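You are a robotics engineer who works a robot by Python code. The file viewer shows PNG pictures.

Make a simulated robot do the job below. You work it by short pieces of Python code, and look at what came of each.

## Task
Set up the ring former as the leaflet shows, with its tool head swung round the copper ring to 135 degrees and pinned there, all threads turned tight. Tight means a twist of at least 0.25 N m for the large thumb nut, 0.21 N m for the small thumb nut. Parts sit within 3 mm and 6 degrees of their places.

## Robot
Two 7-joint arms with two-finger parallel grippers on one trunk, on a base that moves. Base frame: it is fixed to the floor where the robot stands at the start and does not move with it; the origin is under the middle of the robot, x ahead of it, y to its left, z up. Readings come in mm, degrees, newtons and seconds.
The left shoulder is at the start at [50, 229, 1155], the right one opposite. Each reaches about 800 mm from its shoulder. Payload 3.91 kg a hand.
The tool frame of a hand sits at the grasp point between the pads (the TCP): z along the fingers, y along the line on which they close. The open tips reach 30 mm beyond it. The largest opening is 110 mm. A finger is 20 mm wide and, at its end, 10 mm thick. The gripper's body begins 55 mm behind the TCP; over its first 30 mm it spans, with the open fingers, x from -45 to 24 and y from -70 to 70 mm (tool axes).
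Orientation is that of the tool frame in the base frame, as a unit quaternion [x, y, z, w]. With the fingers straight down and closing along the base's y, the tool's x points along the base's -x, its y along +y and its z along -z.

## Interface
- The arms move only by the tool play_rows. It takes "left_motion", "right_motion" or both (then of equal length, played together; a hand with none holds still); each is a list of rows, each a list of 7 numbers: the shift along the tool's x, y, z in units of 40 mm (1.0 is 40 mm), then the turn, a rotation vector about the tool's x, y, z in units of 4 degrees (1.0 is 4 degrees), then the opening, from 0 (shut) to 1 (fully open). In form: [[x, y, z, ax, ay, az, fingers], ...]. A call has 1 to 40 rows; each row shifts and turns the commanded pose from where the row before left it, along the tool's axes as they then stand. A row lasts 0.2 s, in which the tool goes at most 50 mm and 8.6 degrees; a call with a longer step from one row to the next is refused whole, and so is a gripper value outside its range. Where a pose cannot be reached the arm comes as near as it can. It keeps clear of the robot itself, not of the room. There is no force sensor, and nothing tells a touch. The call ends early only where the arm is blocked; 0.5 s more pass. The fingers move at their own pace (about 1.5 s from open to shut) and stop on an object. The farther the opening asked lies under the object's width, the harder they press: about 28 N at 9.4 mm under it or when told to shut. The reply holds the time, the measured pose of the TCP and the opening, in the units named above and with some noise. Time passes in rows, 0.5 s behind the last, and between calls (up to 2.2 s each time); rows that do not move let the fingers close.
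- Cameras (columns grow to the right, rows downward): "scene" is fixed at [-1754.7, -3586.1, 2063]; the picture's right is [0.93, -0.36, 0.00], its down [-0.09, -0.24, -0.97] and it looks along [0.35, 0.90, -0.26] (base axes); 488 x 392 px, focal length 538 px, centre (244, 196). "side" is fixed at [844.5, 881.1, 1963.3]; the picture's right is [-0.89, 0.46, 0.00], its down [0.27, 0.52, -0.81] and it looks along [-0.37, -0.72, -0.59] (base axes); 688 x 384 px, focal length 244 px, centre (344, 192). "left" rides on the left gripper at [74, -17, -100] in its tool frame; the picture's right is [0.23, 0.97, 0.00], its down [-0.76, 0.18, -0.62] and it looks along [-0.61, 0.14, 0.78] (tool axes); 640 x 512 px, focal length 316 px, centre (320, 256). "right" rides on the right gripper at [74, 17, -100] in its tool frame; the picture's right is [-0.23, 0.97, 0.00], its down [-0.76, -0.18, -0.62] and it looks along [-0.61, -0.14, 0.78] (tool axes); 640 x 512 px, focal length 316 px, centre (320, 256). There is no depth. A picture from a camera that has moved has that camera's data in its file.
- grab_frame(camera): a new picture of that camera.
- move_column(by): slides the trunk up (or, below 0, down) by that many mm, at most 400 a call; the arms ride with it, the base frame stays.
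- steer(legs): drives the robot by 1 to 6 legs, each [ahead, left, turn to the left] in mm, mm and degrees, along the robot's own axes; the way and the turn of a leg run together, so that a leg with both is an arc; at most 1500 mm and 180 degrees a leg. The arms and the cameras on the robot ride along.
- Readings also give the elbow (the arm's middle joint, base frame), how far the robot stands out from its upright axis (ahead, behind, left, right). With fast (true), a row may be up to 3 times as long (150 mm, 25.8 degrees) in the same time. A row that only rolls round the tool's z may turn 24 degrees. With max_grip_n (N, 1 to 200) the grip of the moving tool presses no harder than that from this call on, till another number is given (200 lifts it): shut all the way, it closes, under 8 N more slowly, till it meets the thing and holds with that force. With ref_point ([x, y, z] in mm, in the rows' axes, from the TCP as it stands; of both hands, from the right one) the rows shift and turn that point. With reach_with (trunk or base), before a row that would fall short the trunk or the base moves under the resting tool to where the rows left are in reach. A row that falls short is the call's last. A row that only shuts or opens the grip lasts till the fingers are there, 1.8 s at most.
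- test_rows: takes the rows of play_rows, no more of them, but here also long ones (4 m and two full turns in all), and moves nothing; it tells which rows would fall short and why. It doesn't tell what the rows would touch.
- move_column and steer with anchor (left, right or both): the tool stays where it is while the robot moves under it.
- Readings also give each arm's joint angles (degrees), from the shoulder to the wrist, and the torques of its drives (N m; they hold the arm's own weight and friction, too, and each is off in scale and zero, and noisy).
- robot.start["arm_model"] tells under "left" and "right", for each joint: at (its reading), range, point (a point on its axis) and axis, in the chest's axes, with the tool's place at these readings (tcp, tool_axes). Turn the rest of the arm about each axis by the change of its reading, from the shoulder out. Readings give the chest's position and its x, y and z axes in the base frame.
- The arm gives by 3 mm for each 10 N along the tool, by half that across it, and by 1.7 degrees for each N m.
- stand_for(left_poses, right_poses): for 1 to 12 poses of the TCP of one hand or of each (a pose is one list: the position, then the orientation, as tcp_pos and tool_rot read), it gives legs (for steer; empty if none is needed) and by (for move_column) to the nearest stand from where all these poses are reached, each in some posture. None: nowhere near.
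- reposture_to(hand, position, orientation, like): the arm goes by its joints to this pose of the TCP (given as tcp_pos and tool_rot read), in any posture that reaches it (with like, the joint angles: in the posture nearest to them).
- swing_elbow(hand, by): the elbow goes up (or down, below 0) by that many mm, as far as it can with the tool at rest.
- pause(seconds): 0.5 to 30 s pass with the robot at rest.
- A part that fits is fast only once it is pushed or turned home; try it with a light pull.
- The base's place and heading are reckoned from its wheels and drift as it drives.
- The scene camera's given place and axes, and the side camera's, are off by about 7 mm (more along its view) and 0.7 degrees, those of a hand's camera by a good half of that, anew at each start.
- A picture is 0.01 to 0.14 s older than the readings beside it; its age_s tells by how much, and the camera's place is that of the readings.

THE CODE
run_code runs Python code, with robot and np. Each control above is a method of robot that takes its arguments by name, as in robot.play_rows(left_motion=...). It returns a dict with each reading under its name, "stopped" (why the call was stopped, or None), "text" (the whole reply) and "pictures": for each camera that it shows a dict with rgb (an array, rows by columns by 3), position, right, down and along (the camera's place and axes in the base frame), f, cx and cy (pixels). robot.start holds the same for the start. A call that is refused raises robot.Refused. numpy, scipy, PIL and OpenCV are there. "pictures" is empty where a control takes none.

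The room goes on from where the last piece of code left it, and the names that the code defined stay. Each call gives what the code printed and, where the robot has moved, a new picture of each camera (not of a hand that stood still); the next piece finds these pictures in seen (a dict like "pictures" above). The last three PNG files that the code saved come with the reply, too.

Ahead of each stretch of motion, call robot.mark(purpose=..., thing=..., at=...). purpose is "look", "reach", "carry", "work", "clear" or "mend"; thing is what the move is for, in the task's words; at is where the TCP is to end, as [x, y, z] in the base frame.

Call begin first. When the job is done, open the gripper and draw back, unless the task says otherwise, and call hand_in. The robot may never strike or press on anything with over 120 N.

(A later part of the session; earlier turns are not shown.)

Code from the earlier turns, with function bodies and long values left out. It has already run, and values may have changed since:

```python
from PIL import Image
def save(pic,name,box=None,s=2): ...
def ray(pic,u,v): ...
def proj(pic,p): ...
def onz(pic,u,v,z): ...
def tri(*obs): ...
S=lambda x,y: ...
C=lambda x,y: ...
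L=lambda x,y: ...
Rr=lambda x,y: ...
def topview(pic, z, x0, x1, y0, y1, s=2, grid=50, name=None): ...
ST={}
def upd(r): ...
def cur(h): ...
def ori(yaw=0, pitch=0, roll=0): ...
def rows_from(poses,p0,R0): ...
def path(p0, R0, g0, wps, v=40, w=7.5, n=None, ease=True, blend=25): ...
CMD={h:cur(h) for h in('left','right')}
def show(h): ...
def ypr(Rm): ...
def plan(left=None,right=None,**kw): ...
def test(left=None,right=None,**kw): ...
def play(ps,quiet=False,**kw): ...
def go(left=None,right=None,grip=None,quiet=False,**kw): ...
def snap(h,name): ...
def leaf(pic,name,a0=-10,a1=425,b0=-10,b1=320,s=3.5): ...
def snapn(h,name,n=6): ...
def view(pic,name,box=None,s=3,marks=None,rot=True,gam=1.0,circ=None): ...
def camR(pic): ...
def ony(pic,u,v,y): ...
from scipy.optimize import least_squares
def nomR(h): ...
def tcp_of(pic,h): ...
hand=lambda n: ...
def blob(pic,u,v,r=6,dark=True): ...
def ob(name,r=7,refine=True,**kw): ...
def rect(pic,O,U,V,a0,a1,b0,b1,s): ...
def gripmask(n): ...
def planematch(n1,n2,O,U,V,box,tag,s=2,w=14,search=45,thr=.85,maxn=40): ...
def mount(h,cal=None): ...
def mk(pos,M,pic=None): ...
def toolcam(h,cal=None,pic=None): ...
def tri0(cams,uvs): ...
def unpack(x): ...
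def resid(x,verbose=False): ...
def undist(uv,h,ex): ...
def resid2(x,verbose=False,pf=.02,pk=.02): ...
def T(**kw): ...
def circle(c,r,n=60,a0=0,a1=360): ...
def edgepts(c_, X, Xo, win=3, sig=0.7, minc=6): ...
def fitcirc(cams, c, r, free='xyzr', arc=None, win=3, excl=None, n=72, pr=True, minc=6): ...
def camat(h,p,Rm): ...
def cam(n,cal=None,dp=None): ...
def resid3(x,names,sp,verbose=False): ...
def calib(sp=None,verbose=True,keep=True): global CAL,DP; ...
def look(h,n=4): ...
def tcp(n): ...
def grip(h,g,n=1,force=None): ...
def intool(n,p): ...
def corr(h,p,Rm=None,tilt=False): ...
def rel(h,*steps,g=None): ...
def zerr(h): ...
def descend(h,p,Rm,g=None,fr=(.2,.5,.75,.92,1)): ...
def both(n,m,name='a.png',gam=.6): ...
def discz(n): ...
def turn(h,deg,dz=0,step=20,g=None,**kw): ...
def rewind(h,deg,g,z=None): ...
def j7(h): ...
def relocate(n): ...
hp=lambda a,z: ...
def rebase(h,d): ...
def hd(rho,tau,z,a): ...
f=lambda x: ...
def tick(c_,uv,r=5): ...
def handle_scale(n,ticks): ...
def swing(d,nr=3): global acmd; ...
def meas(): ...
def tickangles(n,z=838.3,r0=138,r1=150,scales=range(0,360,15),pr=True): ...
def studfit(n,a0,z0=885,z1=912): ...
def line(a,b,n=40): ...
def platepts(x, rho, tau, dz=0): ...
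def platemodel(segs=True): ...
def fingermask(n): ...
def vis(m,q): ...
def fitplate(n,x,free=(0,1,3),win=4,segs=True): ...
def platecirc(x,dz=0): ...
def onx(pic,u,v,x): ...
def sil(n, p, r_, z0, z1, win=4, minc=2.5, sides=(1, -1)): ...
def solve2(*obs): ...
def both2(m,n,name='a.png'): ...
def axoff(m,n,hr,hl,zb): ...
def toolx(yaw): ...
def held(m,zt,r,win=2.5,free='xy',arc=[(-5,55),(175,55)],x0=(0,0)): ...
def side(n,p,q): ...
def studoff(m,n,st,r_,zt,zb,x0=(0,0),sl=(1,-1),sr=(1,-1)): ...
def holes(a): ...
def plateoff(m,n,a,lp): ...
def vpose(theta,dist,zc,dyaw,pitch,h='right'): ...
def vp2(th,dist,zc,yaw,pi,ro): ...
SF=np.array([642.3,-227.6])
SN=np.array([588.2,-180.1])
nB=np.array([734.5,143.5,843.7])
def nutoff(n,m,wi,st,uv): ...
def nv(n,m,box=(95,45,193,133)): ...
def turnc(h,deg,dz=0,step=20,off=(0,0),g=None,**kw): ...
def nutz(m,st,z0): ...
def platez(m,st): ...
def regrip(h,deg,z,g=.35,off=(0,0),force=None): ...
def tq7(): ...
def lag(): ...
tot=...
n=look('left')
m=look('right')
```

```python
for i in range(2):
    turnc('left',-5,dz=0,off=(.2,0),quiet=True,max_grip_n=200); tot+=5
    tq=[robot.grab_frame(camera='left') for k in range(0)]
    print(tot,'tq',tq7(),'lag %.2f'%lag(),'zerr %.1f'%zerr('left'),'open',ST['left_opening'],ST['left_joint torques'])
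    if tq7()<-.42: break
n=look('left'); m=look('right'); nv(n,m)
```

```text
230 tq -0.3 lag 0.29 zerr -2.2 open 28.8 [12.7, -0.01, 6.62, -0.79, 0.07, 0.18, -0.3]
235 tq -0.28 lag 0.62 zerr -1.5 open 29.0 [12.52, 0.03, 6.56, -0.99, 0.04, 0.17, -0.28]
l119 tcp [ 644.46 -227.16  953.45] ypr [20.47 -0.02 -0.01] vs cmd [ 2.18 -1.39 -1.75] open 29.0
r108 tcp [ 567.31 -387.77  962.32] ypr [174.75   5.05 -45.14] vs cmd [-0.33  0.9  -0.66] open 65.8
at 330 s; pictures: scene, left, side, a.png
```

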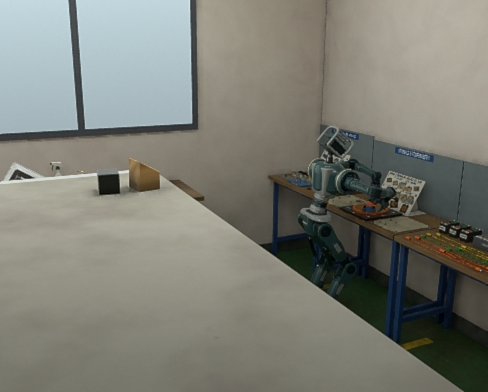

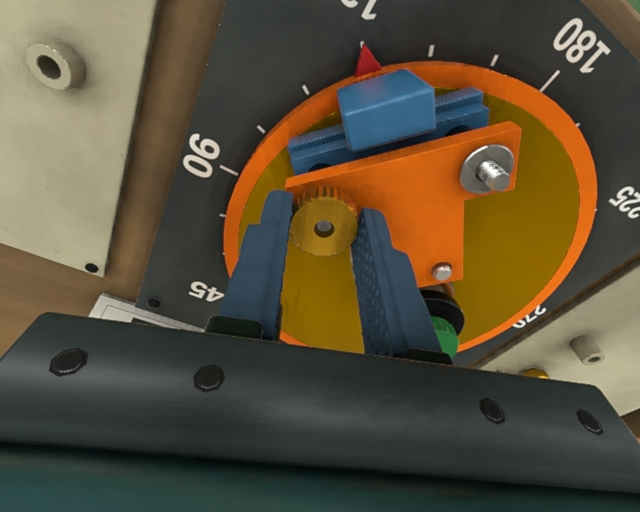

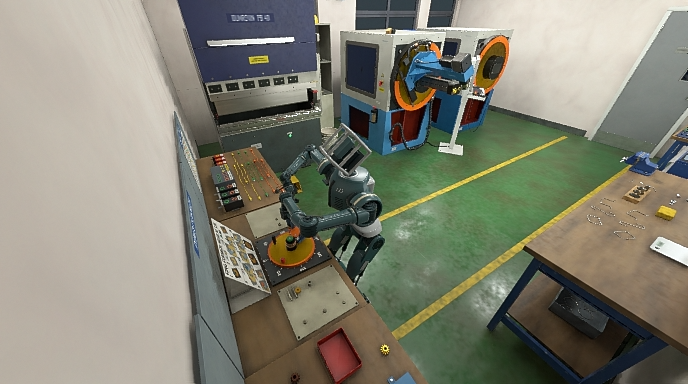

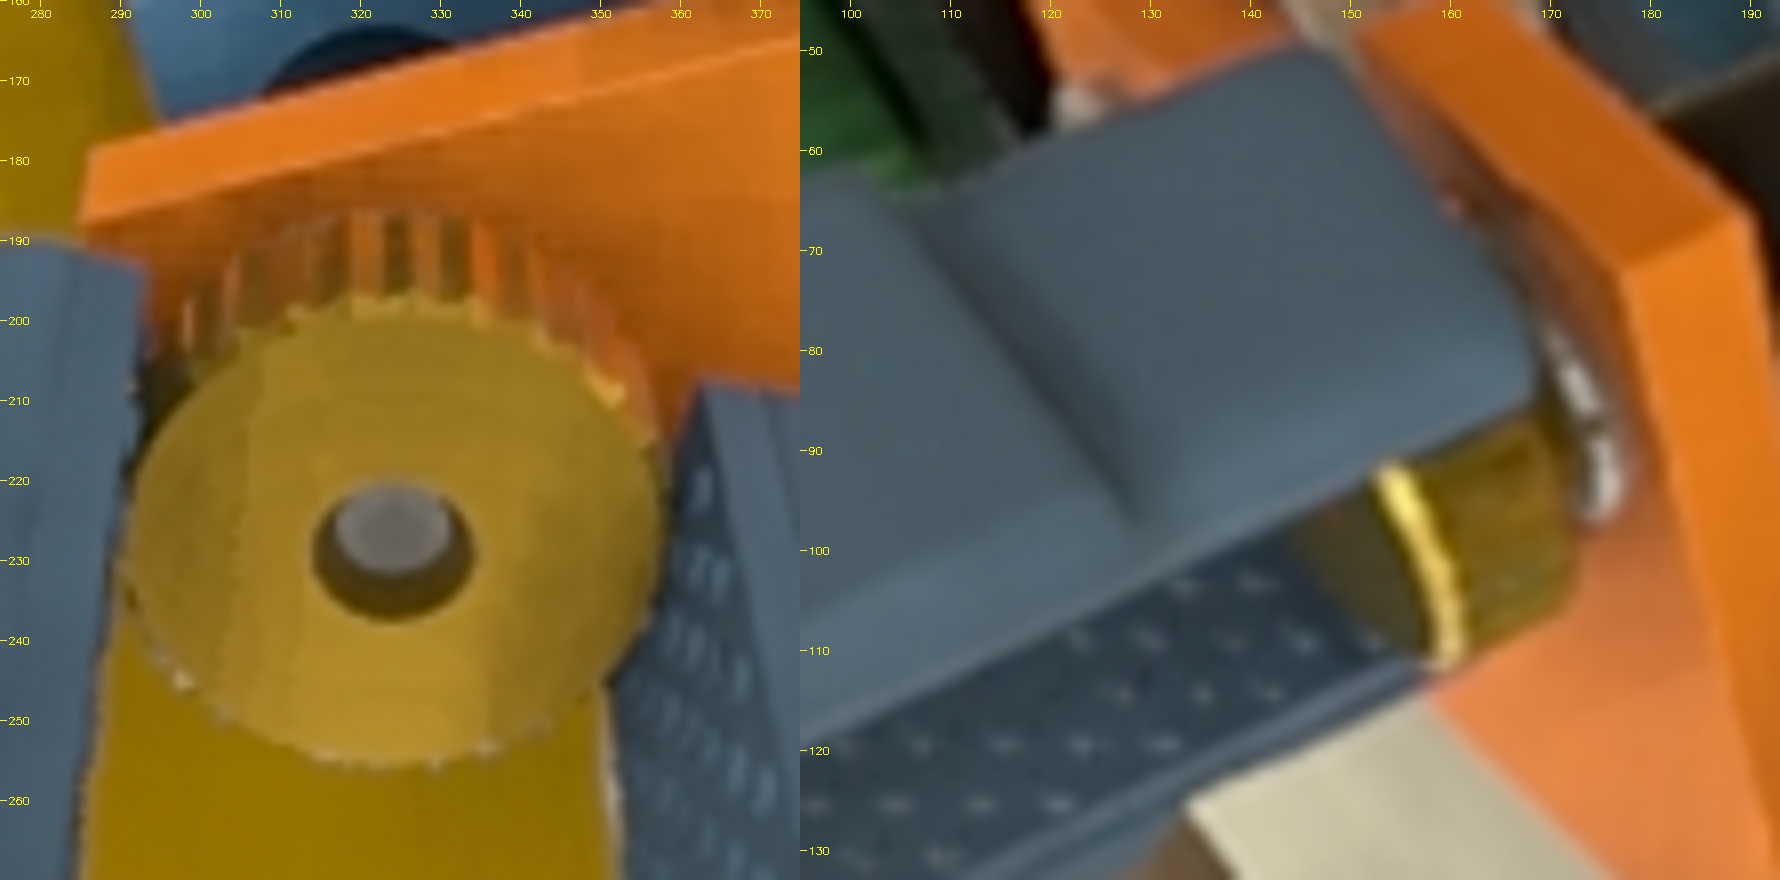

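```python
robot.mark(purpose='clear',thing='small thumb nut',at=[642.3,-226,990])
p=CMD['left'][0].copy(); Y2=ypr(CMD['left'][1])[0]; print(Y2)
YL=178; tg=nB+[-.5,0,0]
Lp=[(p+[0,0,10],ori(Y2),.36),(p+[0,0,28],ori(Y2),.36),((648,-200,995),ori(Y2+14),.37),((708,40,980),ori(135),.37),((tg[0]-3,tg[1]-12,918),ori(YL-4),.37),((tg[0],tg[1],894),ori(YL),.37),((tg[0],tg[1],885),ori(YL),.37)]
r=test(left=Lp)
if 'every' in r['text']:
    play({'left':[(p,ori(Y2),.36)]},quiet=True)
    robot.mark(purpose='reach',thing='second small thumb nut',at=[tg[0],tg[1],863.5])
    go(left=Lp)
    m=look('right'); n=look('left')
    x=fitcirc([cam(n)],nB,4.2,free='xyr',win=4); print(intool(n,x[:3])); print(nutz(m,SF,935))
    A=view(cam(m),None,(100,20,260,190),5,gam=.8);B=view(cam(n),None,(250,130,420,300),5);Image.fromarray(np.hstack([A,B])).save('a.png')
```

```text
19.99999999999999
every row is in reach
left tcp [732.6 141.9 882.6] yaw/pitch/roll [178.05   0.12  -0.23] open 39.9 err [-1.4 -1.6 -2.4] rot err [0.23 0.11 0.05] 
   q [91.9, 53.4, -106.7, 96.4, -90.5, 75.1, 40.9] tq [12.65, -0.16, 6.52, -0.33, -0.01, 0.13, 0.08] elbow [510.0, 325.7, 1151.1] chest [259.6, -141.3, 1149.4] t 336.6
r109 tcp [ 567.32 -387.82  962.35] ypr [174.74   5.04 -45.14] vs cmd [-0.32  0.84 -0.63] open 65.8
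l120 tcp [733.21 142.13 882.21] ypr [177.97   0.12  -0.13] vs cmd [-0.79 -1.37 -2.79] open 39.9
   circle [733.12 143.37 843.7 ] d 8.29 n 72 in 72 mad 0.05
[-0.06 -1.15 38.51]
[ 641.71 -227.6   935.03]
at 337 s; pictures: scene, left, side, a.png
```

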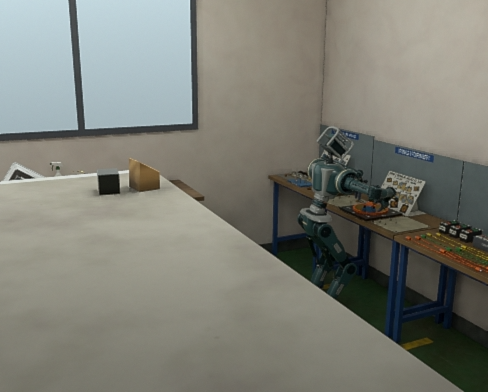

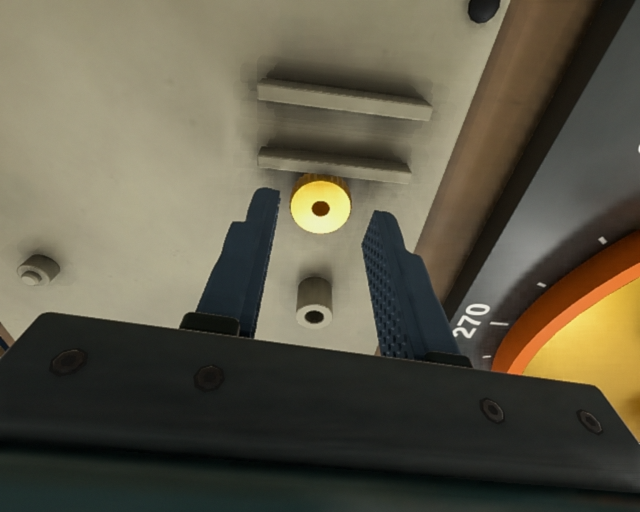

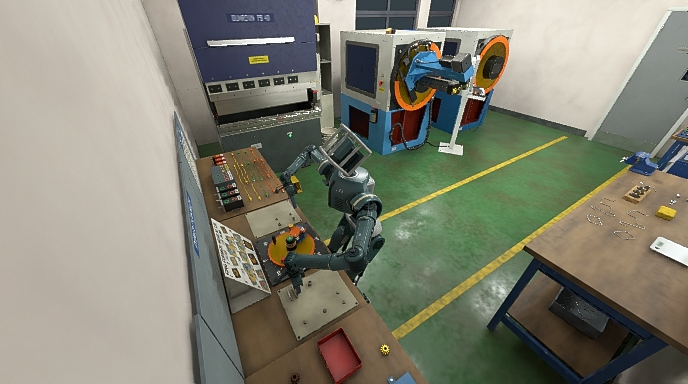

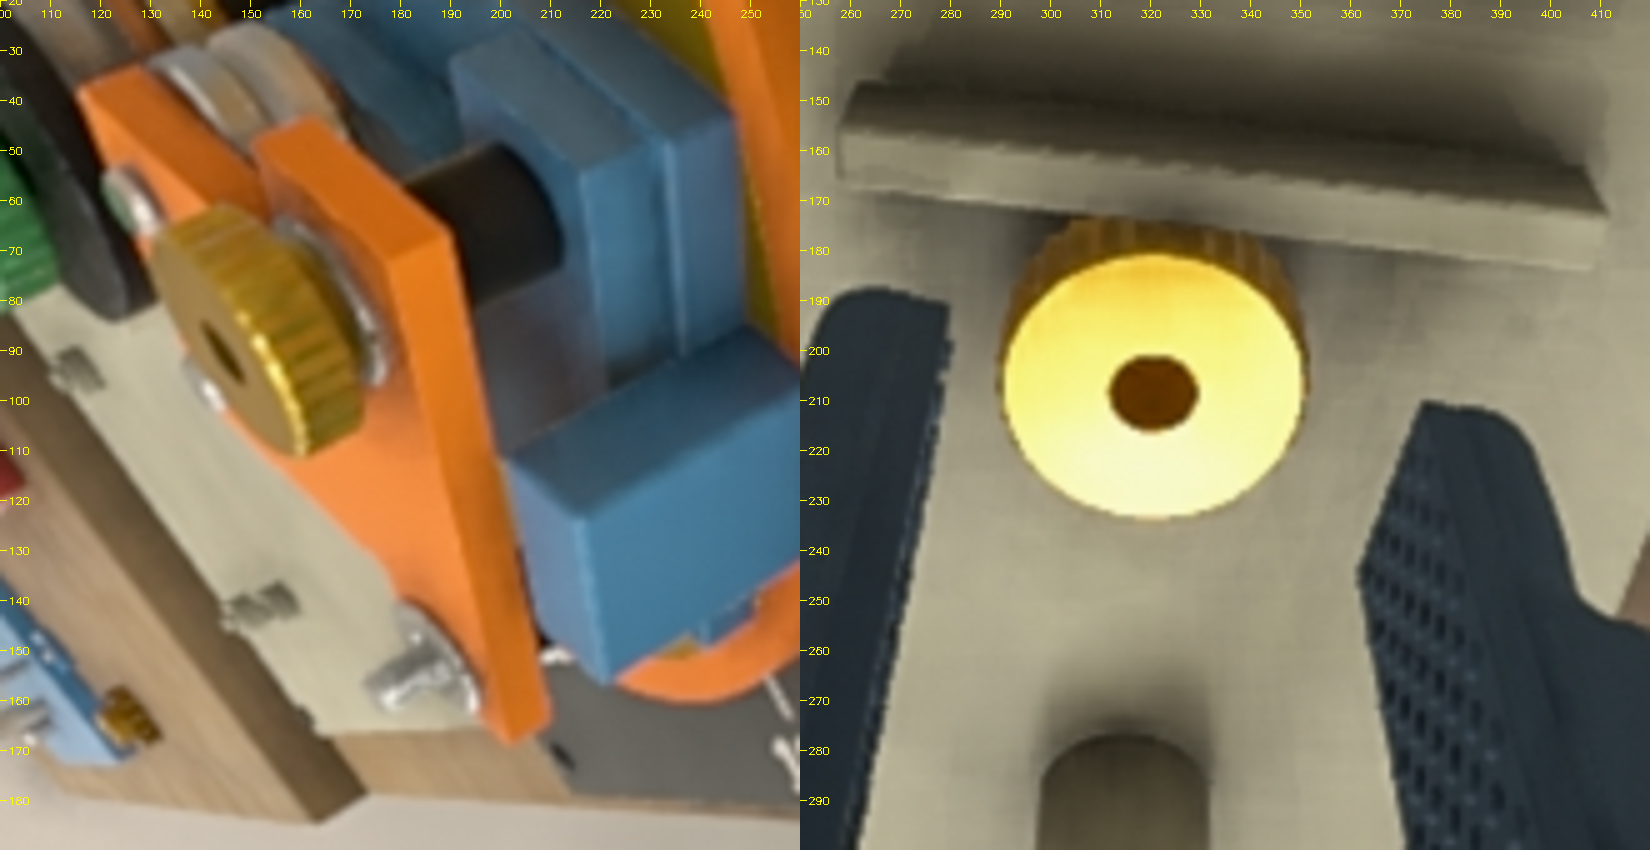

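```python
descend('left',CMD['left'][0]+ori(YL).apply([-.8,-.6,20.8]),ori(YL),fr=(.35,.7,.92,1))
n=look('left')
x=fitcirc([cam(n)],x[:3],4.2,free='xyr',win=4); x2=fitcirc([cam(n)],x[:3],14.1,free='xyz',arc=[(0,180)],win=3); q=intool(n,x[:3]); print(q,intool(n,x2[:3]),zerr('left'))
if abs(q[1])<1.3 and abs(q[0])<1.0 and 17<q[2]<21:
    grip('left',0); n=look('left')
view(cam(n),'a.png',(265,170,385,280),8,gam=.8)
```

```text
left tcp [732.9 143.  861.8] yaw/pitch/roll [177.94   0.12  -0.23] open 39.9 err [-0.32 -1.13 -2.4 ] rot err [ 0.23  0.11 -0.06] 
   q [89.6, 52.9, -107.3, 95.6, -92.1, 72.8, 41.0] tq [12.25, -0.09, 6.3, -0.69, -0.01, 0.06, 0.04] elbow [510.5, 322.5, 1144.5] chest [259.6, -141.3, 1149.4] t 337.8
l121 tcp [732.77 143.13 861.7 ] ypr [177.95   0.16  -0.2 ] vs cmd [-0.45 -1.   -2.5 ] open 39.9
   circle [734.07 143.92 843.7 ] d 8.38 n 72 in 72 mad 0.07
   circle [733.71 143.82 843.22] d 28.20 n 72 in 72 mad 0.09
[ 1.32 -0.77 18.  ] [ 0.97 -0.66 18.48] -2.400000000000091
at 338 s; pictures: scene, left, side, a.png
```

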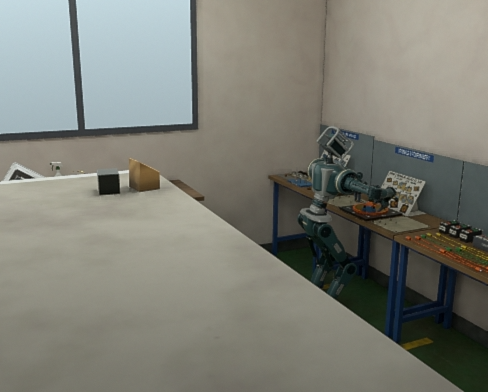

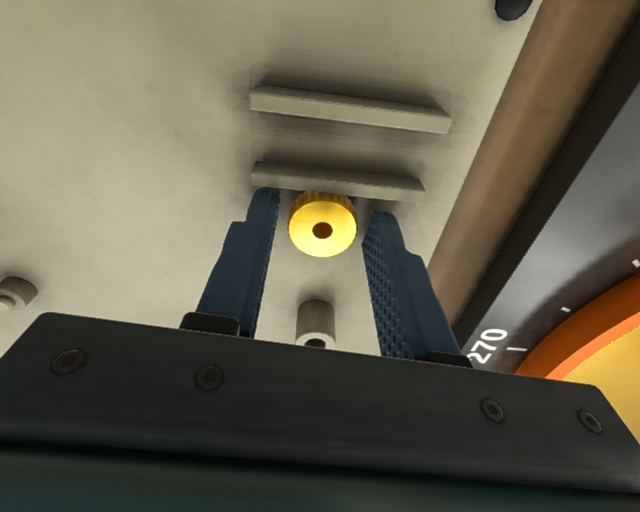

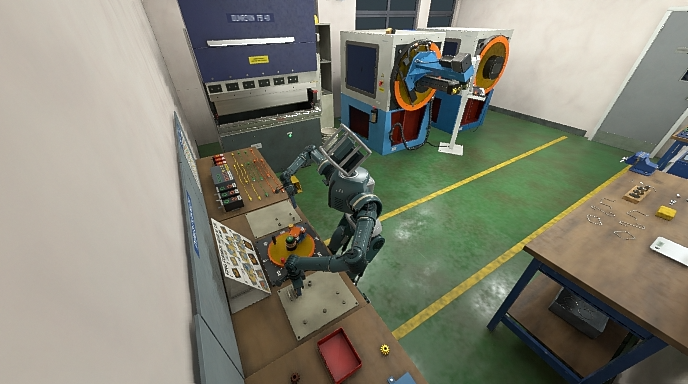

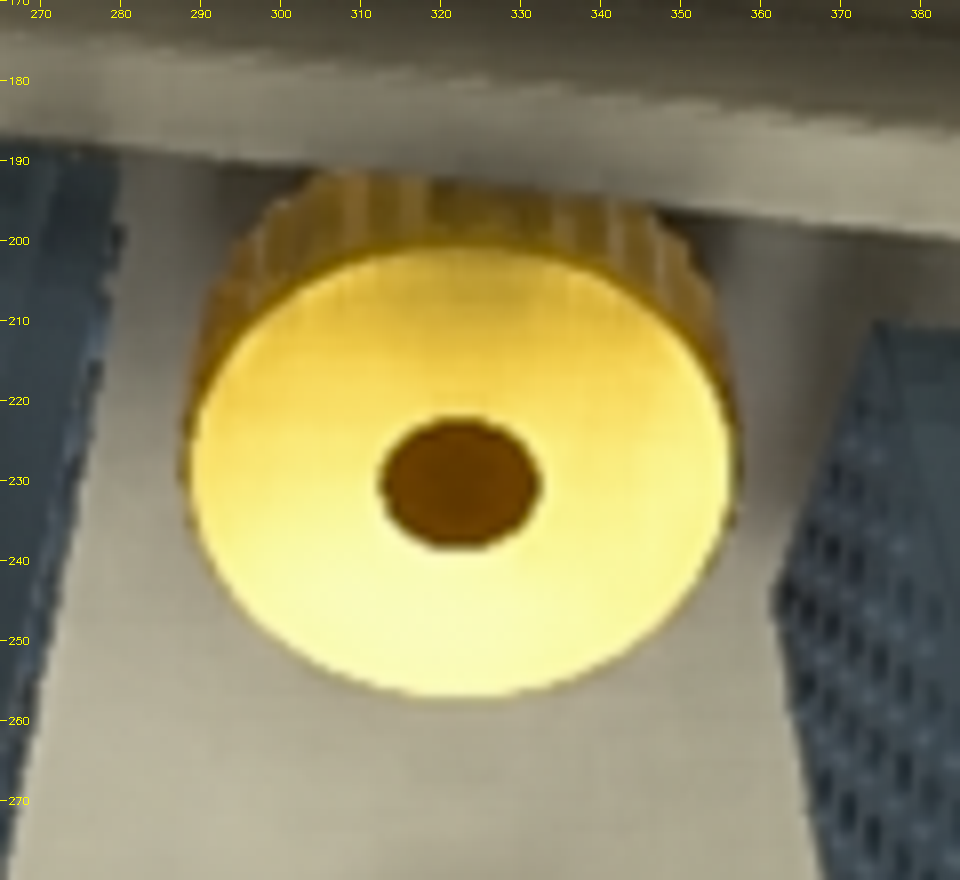

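```python
grip('left',0)
Y2=244; p=CMD['left'][0].copy(); tg=np.r_[SN,0]-.7*toolx(Y2)+[-.3,.4,0]
Lp=[(p+[0,0,8],ori(YL),0),(p+[-1,-2,34],ori(YL),0),((690,45,968),ori(197),0),((606,-138,998),ori(236),0),((tg[0]+2.5,tg[1]+6,992),ori(Y2),0),((tg[0],tg[1],980),ori(Y2),0),((tg[0],tg[1],972.3),ori(Y2),0)]
r=test(left=Lp)
if 'every' in r['text'] and 27<ST['left_opening']<31:
    robot.mark(purpose='carry',thing='second small thumb nut',at=[588.2,-180.1,959])
    go(left=Lp)
    n=look('left'); m=look('right')
    wi=held(n,18.8,4.2,x0=(.8,0),arc=None,free='xyr')
    wa=fitcirc([cam(n)],np.r_[wi[:2],918.3],11,free='xy',arc=[(180,85)],win=4); print(wa[:2]-wi[:2])
    print(nutz(m,SN,wi[2]+.5), sil(m,SN,4,922,929,win=3))
    A=view(cam(n),None,(275,160,375,270),8,gam=.8,circ=[circle(np.r_[wi[:2],919],11,36),circle(np.r_[wi[:2],919],4,24)]);B=view(cam(m),None,(125,115,223,203),10,gam=.8);Image.fromarray(np.hstack([A,B])).save('a.png')
```

```text
left tcp [732.9 143.  861.8] yaw/pitch/roll [177.94   0.12  -0.23] open 29.2 err [-0.32 -1.13 -2.4 ] rot err [ 0.23  0.11 -0.06] 
   q [89.6, 52.9, -107.3, 95.7, -92.1, 72.8, 41.0] tq [12.1, 0.07, 6.33, -0.4, 0.04, 0.09, 0.02] elbow [510.5, 322.5, 1144.5] chest [259.6, -141.3, 1149.4] t 338.6
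every row is in reach
left tcp [ 588.3 -182.6  969.9] yaw/pitch/roll [-115.99    0.13   -0.22] open 29.2 err [ 0.71 -2.27 -2.4 ] rot err [-0.02  0.26  0.01] 
   q [103.1, 8.2, -99.9, 108.8, -80.0, 78.4, 162.4] tq [11.98, 1.03, 6.3, -1.5, 0.05, 0.24, 0.08] elbow [612.6, 112.6, 1219.0] chest [259.7, -141.2, 1149.1] t 341.4
l122 tcp [ 587.84 -182.53  969.73] ypr [-115.94    0.09   -0.11] vs cmd [ 0.25 -2.2  -2.57] open 29.2
r110 tcp [ 567.44 -387.58  962.32] ypr [174.77   5.06 -45.13] vs cmd [-0.21  1.09 -0.67] open 65.8
   circle [ 588.18 -181.84  950.93] d 8.52 n 72 in 72 mad 0.05
   in tool [ 0.8   0.04 18.8 ]
   circle [ 588.57 -180.22  918.3 ] d 22.00 n 34 in 25 mad 0.16
[0.38 1.62]
[ 588.36 -180.1   951.75] (np.float64(-0.3776668770860496), array([-0.98, -0.18]), array([-2.25,  1.5 ]))
at 341 s; pictures: scene, left, side, a.png
```

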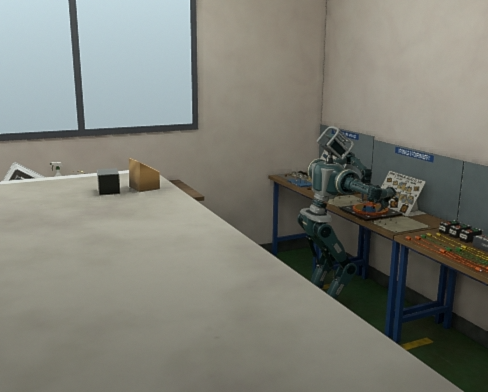

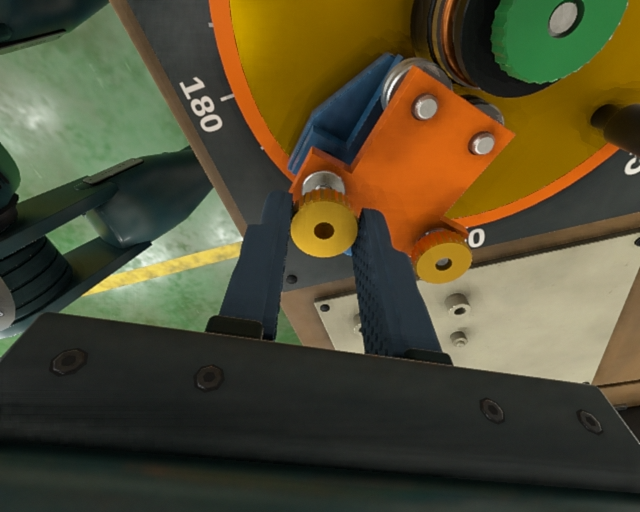

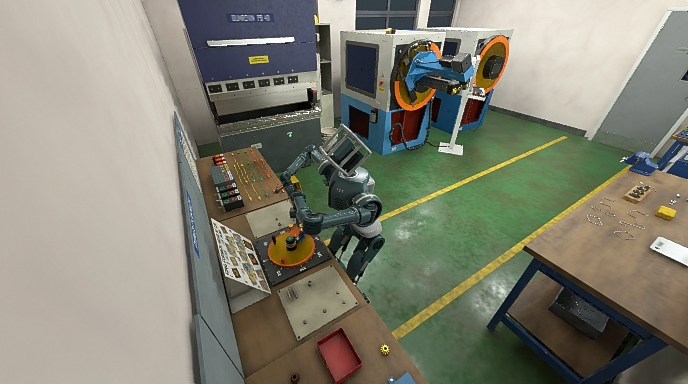

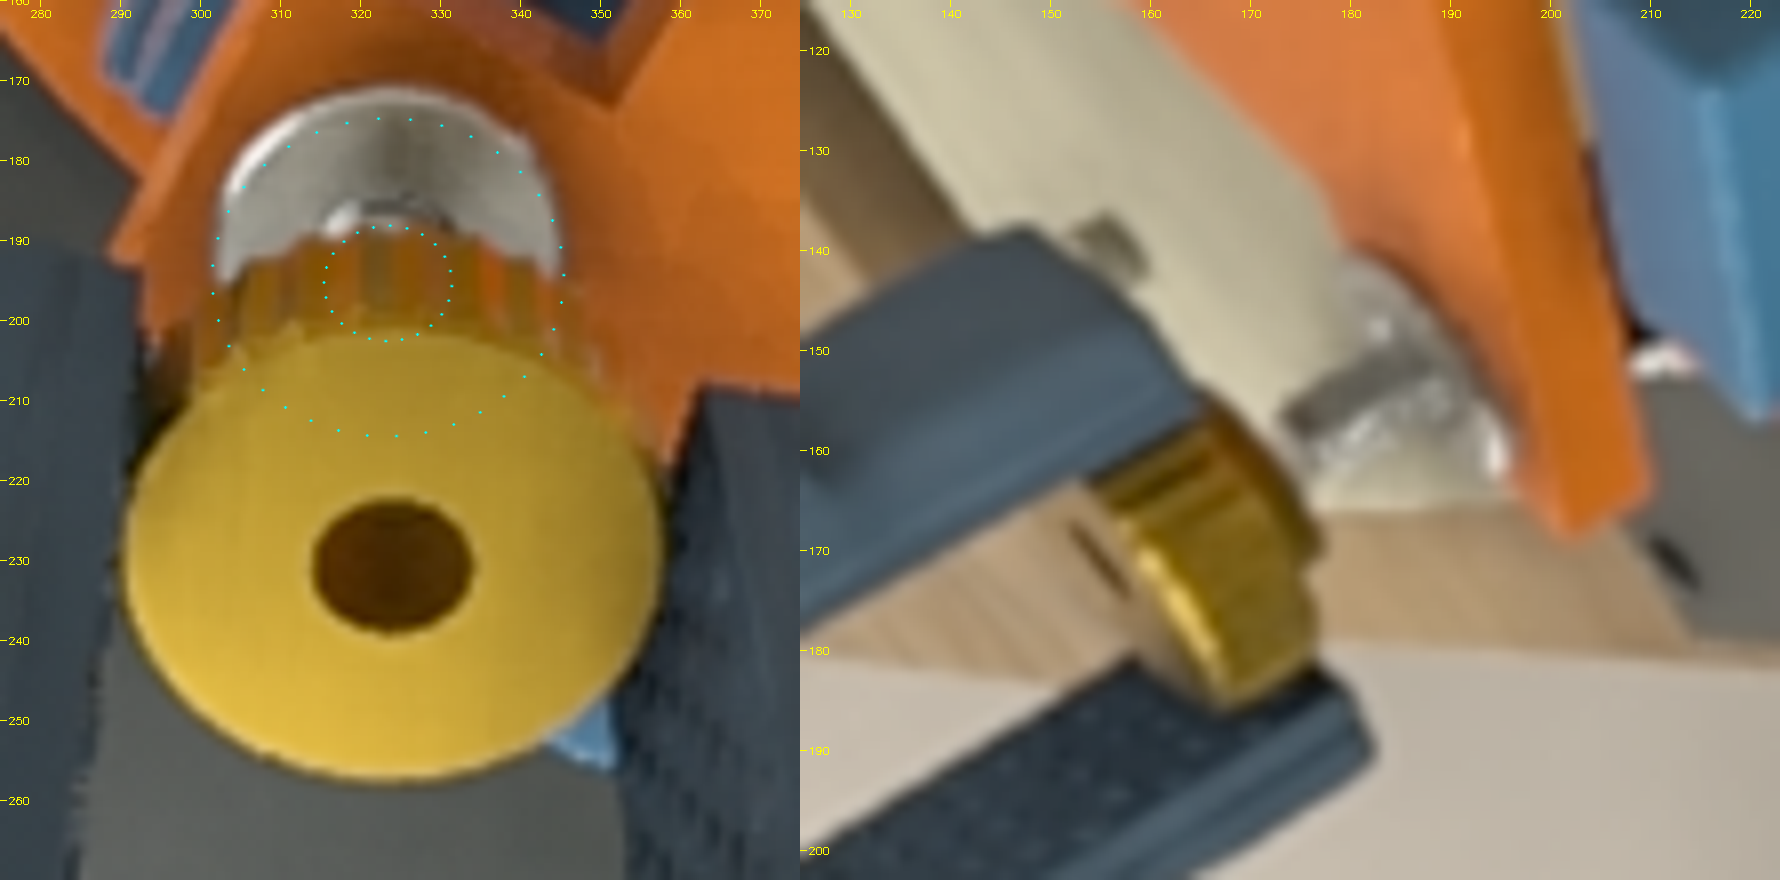

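```python
play({'left':rel('left',(.1,1.0,-1.5),(0,0,-1.5))})
n=look('left'); m=look('right')
wi=held(n,18.8,4.2,x0=(.8,0),arc=None,free='xyr')
wa=fitcirc([cam(n)],np.r_[wi[:2],918.3],11,free='xy',arc=[(180,85)],win=4); print(wa[:2]-wi[:2]); print(nutz(m,SN,wi[2]+.7))
A=view(cam(n),None,(275,160,375,270),8,gam=.8,circ=[circle(np.r_[wi[:2],919],11,36),circle(np.r_[wi[:2],919],4,24)]);B=view(cam(m),None,(125,115,223,203),10,gam=.8);Image.fromarray(np.hstack([A,B])).save('a.png')
```

```text
left tcp [ 587.6 -180.6  968.6] yaw/pitch/roll [-116.09    0.1    -0.06] open 29.2 err [-0.09 -1.27 -0.7 ] rot err [-0.06  0.1  -0.09] 
   q [103.0, 8.5, -100.1, 108.9, -80.2, 78.3, 162.2] tq [11.54, 1.2, 6.6, -1.18, -0.02, 0.04, 0.12] elbow [610.2, 112.7, 1216.6] chest [259.6, -141.2, 1149.1] t 342.1
l123 tcp [ 588.33 -180.42  968.05] ypr [-116.09    0.02   -0.03] vs cmd [ 0.64 -1.09 -1.25] open 29.2
r111 tcp [ 567.36 -387.77  962.36] ypr [174.75   5.05 -45.14] vs cmd [-0.29  0.9  -0.63] open 65.8
   circle [ 588.71 -179.72  949.25] d 8.51 n 72 in 72 mad 0.05
   in tool [ 0.8   0.04 18.8 ]
   circle [ 587.99 -179.78  918.3 ] d 22.00 n 34 in 31 mad 0.13
[-0.72 -0.07]
[ 588.86 -180.1   950.13]
at 342 s; pictures: scene, side, a.png
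```

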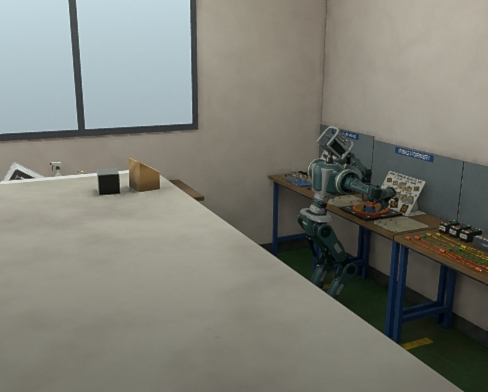

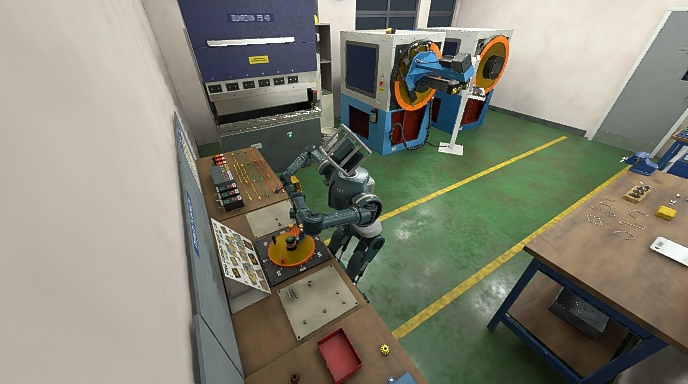

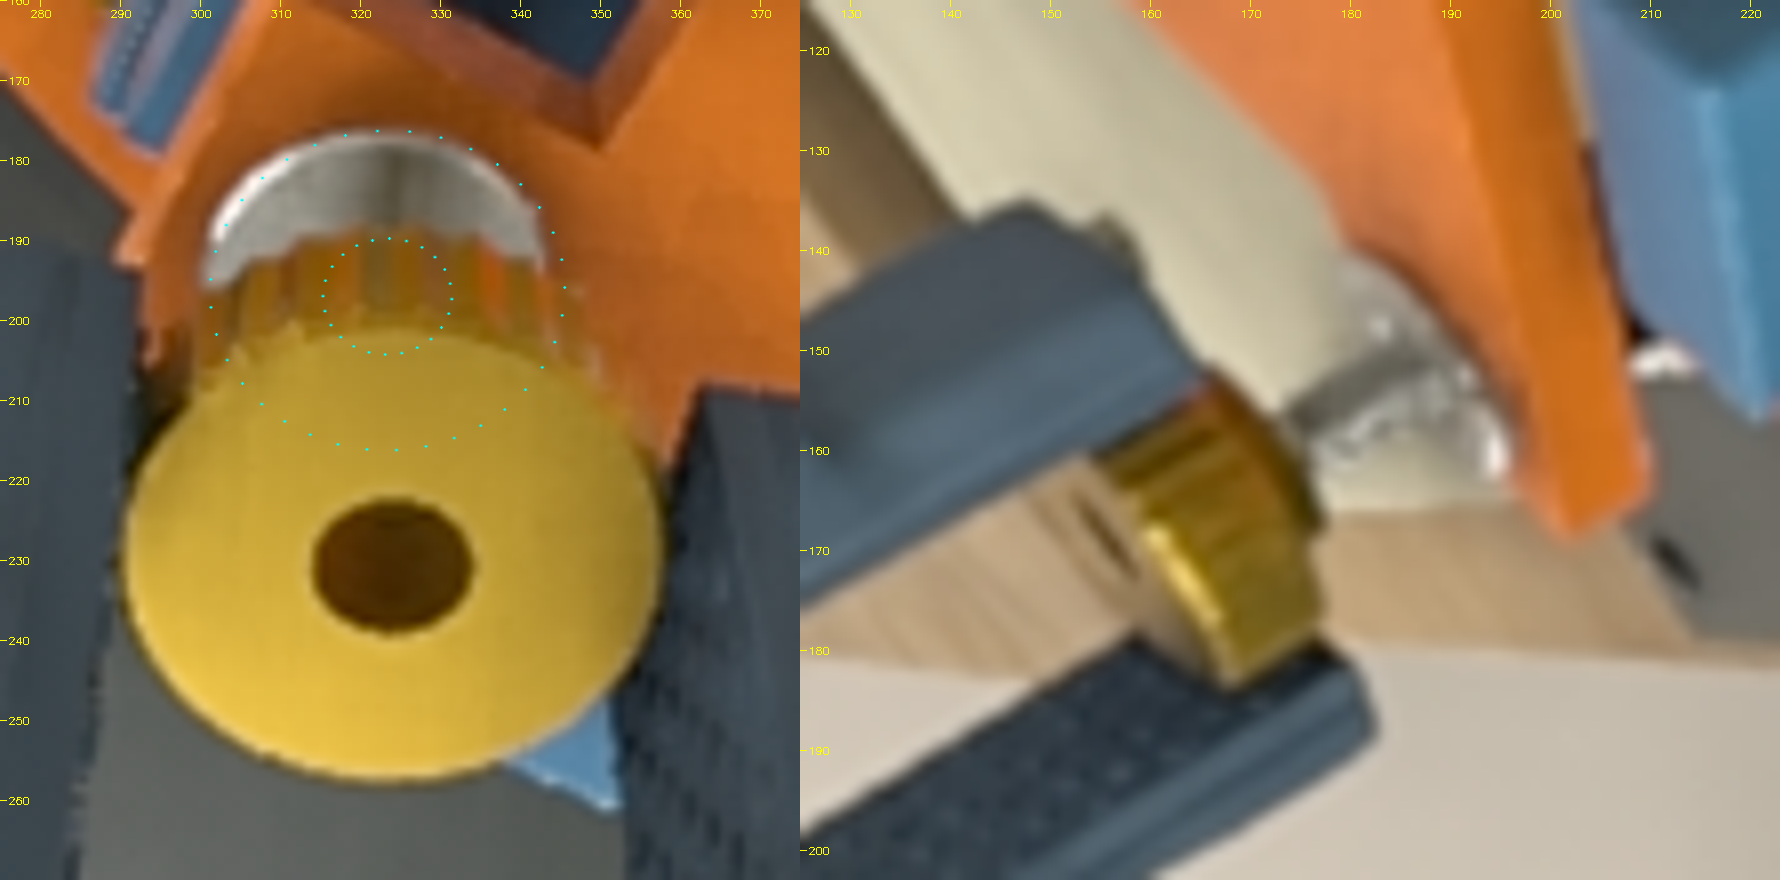

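```python
play({'left':rel('left',(-.5,0,-1.5),(0,0,-2),(0,0,-2))})
m=look('right'); z1=nutz(m,SN,945)[2]; print(z1)
if zerr('left')<.8 and z1<946:
    play({'left':rel('left',(0,0,-2.5),(0,0,-2),(0,0,-1.7))})
n=look('left'); m=look('right'); NB=(125,115,223,203); nv(n,m,NB); print(nutz(m,SN,940.2))
```

```text
left tcp [ 587.9 -180.7  962.7] yaw/pitch/roll [-115.99    0.04   -0.16] open 29.2 err [ 0.71 -1.37 -1.1 ] rot err [0.04 0.16 0.01] 
   q [102.4, 8.4, -100.7, 108.9, -80.9, 77.8, 162.4] tq [12.59, 0.6, 6.71, -1.41, -0.05, 0.09, 0.1] elbow [613.7, 114.3, 1211.2] chest [259.5, -141.3, 1149.1] t 343.1
r112 tcp [ 567.26 -387.77  962.35] ypr [174.75   5.04 -45.14] vs cmd [-0.39  0.9  -0.63] open 65.8
946.1041478423455
l124 tcp [ 587.66 -180.94  962.7 ] ypr [-116.04    0.04   -0.15] vs cmd [ 0.47 -1.61 -1.1 ] open 29.2
r113 tcp [ 567.26 -387.77  962.35] ypr [174.75   5.04 -45.14] vs cmd [-0.39  0.9  -0.63] open 65.8
[ 585.98 -180.1   940.38]
at 343 s; pictures: scene, left, side, a.png
```

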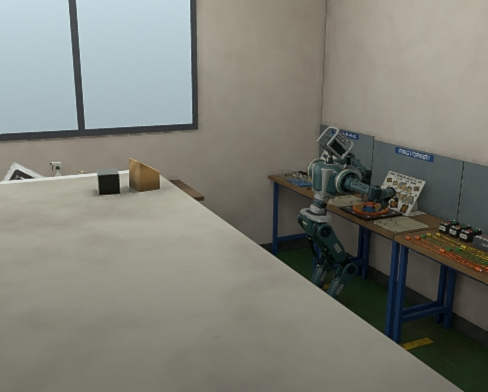

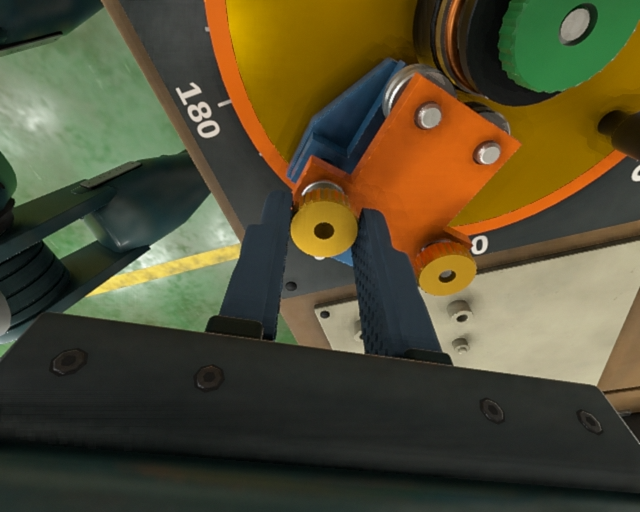

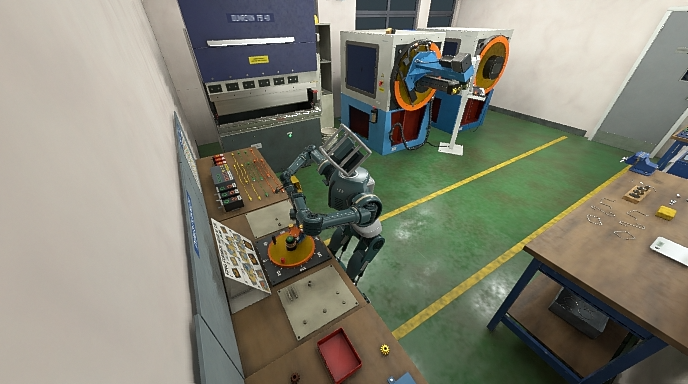

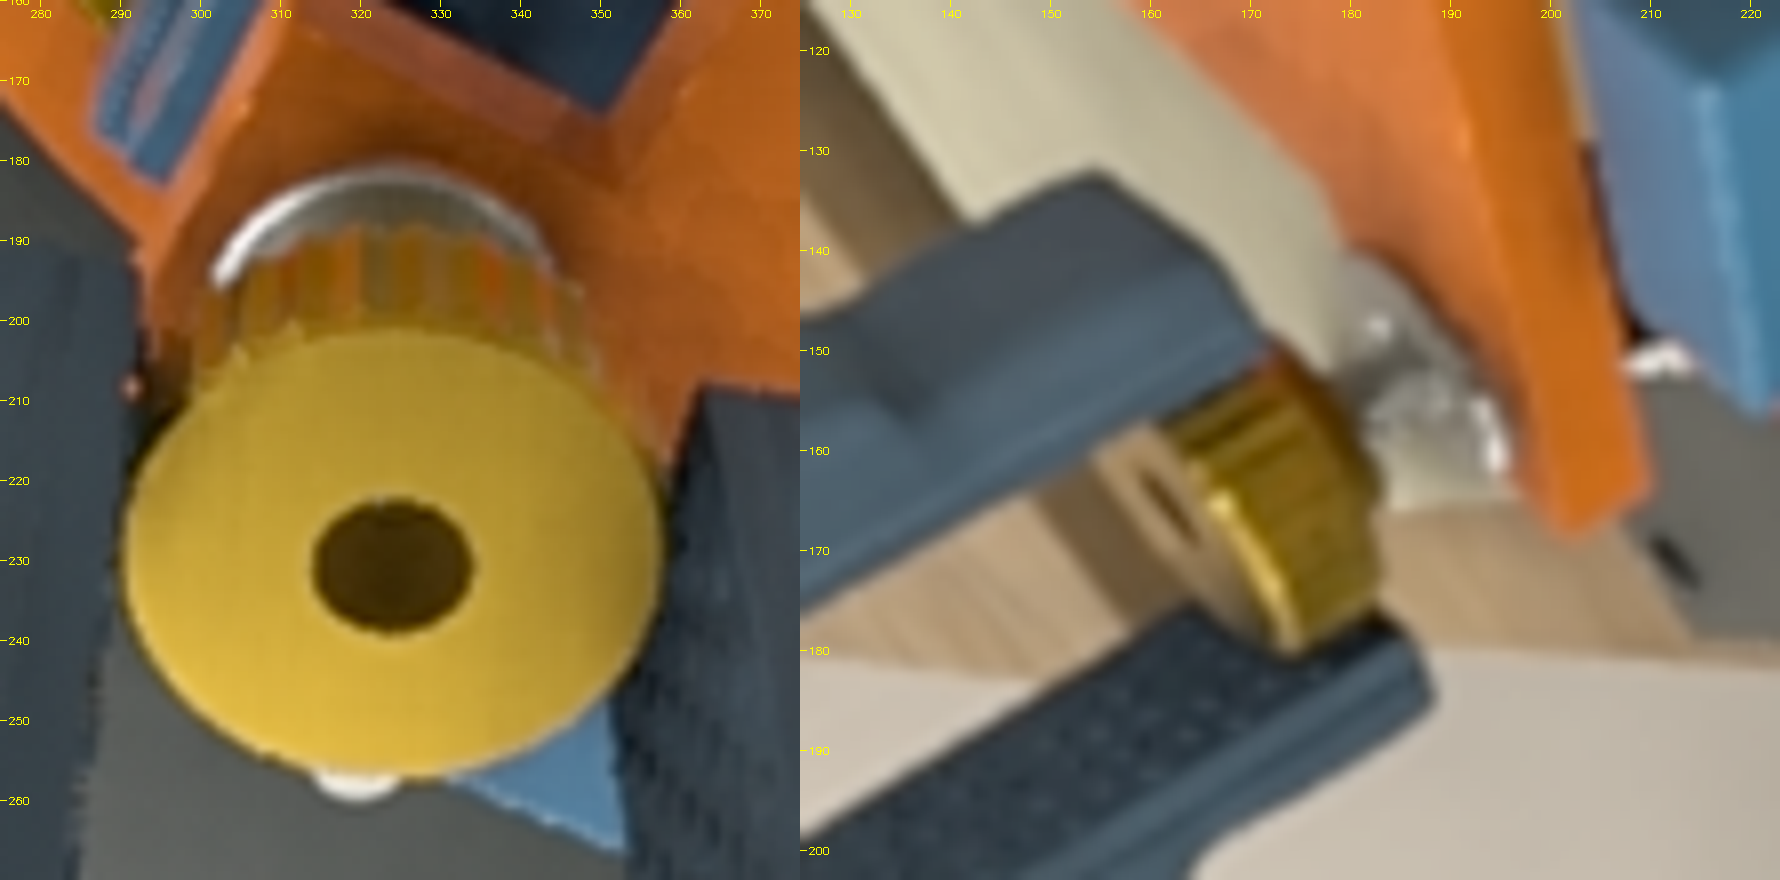

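```python
def nutz2(m,st,z0):
    c_=cam(m); u=proj(c_,np.r_[st,z0]); im=np.asarray(c_['rgb'],float).sum(2)
    for it in range(3):
        yy,xx=np.mgrid[int(u[1])-7:int(u[1])+8,int(u[0])-7:int(u[0])+8]; d=np.stack([xx+.5-u[0],yy+.5-u[1]],-1)
        e=np.array([.59,.81]); a=d@e; b=d@np.array([.81,-.59]); msk=(abs(a)<6.5)&(abs(b)<2.6)
        v=im[yy,xx]; thr=np.percentile(v[msk],60); w=np.clip(thr-v,0,None)*msk
        u=np.array([(w*(xx+.5)).sum(),(w*(yy+.5)).sum()])/w.sum()
    s=least_squares(lambda y:proj(c_,np.array([y[0],st[1],y[1]]))-u,[st[0],z0]); return np.round(s.x,2),u.round(1)
print(nutz2('r110',SN,951.5),nutz2('r111',SN,950),nutz2('r113',SN,944.5),nutz2('r109',SF,935),nutz2('r100',SF,940))
play({'left':rel('left',(0,0,-2.5),(0,0,-2),(0,0,-1.8))})
n=look('left'); m=look('right'); nv(n,m,NB); print(nutz2(m,SN,940.2))
```

```text
(array([586.89, 951.6 ]), array([155.4, 171.5])) (array([588.04, 950.14]), array([156. , 169.4])) (array([587.54, 944.18]), array([162.3, 166.2])) (array([641.49, 935.01]), array([144.9,  91. ])) (array([641.65, 940.05]), array([138.1,  93.6]))
left tcp [ 587.3 -180.8  958.9] yaw/pitch/roll [-116.09    0.13   -0.22] open 29.2 err [ 0.11 -1.47  1.4 ] rot err [-0.02  0.26 -0.09] 
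   q [102.0, 8.3, -101.1, 109.0, -81.4, 77.3, 162.5] tq [10.32, 1.24, 4.32, -1.08, -0.22, 0.35, -0.01] elbow [613.1, 111.5, 1211.4] chest [259.3, -141.2, 1149.2] t 343.9
l125 tcp [ 587.61 -180.65  958.74] ypr [-116.06    0.19   -0.14] vs cmd [ 0.42 -1.32  1.24] open 29.2
r114 tcp [ 567.12 -387.77  962.54] ypr [174.75   5.03 -45.14] vs cmd [-0.53  0.9  -0.44] open 65.8
(array([587.  , 940.05]), array([166.9, 164.1]))
at 344 s; pictures: scene, left, side, a.png
```

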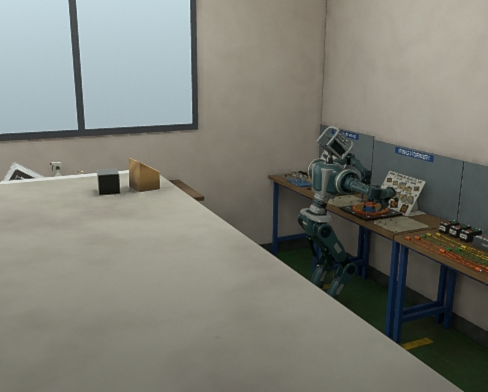

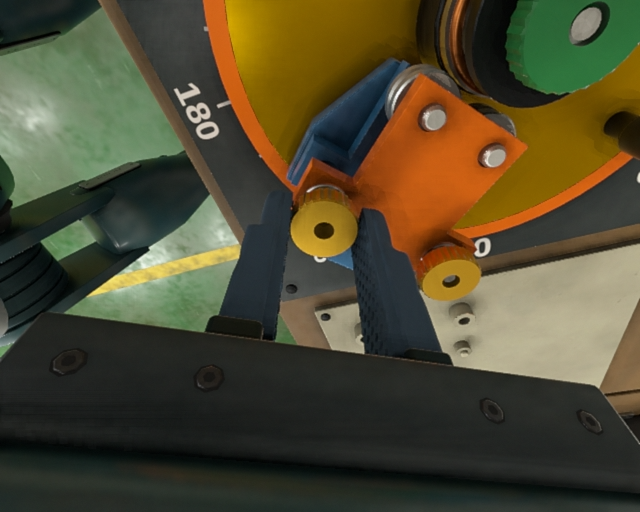

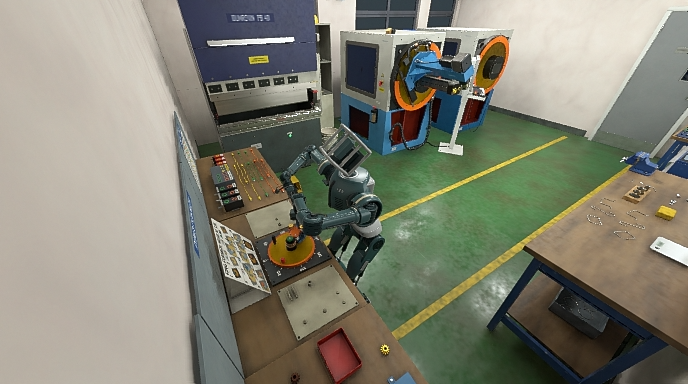

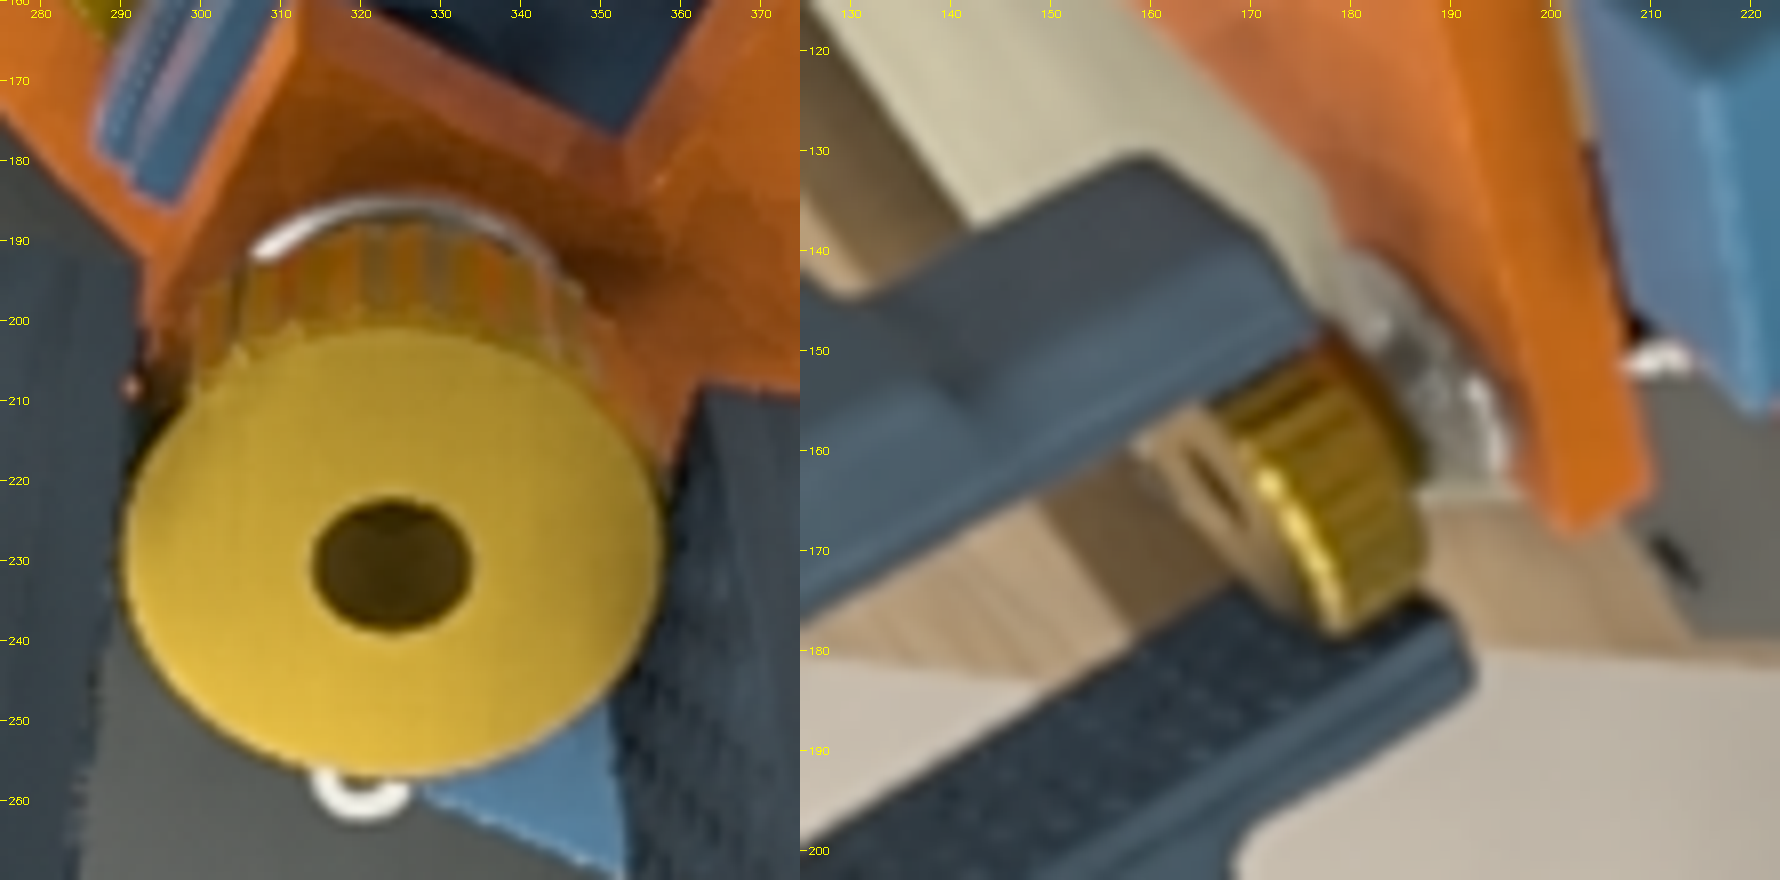

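```python
robot.mark(purpose='work',thing='second small thumb nut',at=[588.2,-180.1,954.5])
turnc('left',-324,dz=-.4,off=(.7,0))
n=look('left'); m=look('right'); nv(n,m,NB); print(nutz2(m,SN,939))
```

```text
left tcp [ 587.9 -181.   956.7] yaw/pitch/roll [-80.18   0.16  -0.01] open 29.2 err [ 0.28 -1.61 -0.4 ] rot err [-0.16 -0.01 -0.18] 
   q [93.5, 9.4, -94.0, 109.0, -87.9, 85.5, -160.7] tq [10.89, 0.26, 5.67, -0.85, -0.09, 0.22, -0.02] elbow [619.1, 117.4, 1168.4] chest [258.6, -142.3, 1151.5] t 347.9
l126 tcp [ 588.14 -180.8   956.84] ypr [-80.08   0.2   -0.08] vs cmd [ 0.52 -1.41 -0.26] open 29.2
r115 tcp [ 567.11 -387.77  962.16] ypr [174.75   5.06 -45.14] vs cmd [-0.53  0.9  -0.82] open 65.8
(array([587.07, 938.83]), array([167.6, 163.5]))
at 348 s; pictures: scene, left, side, a.png
```

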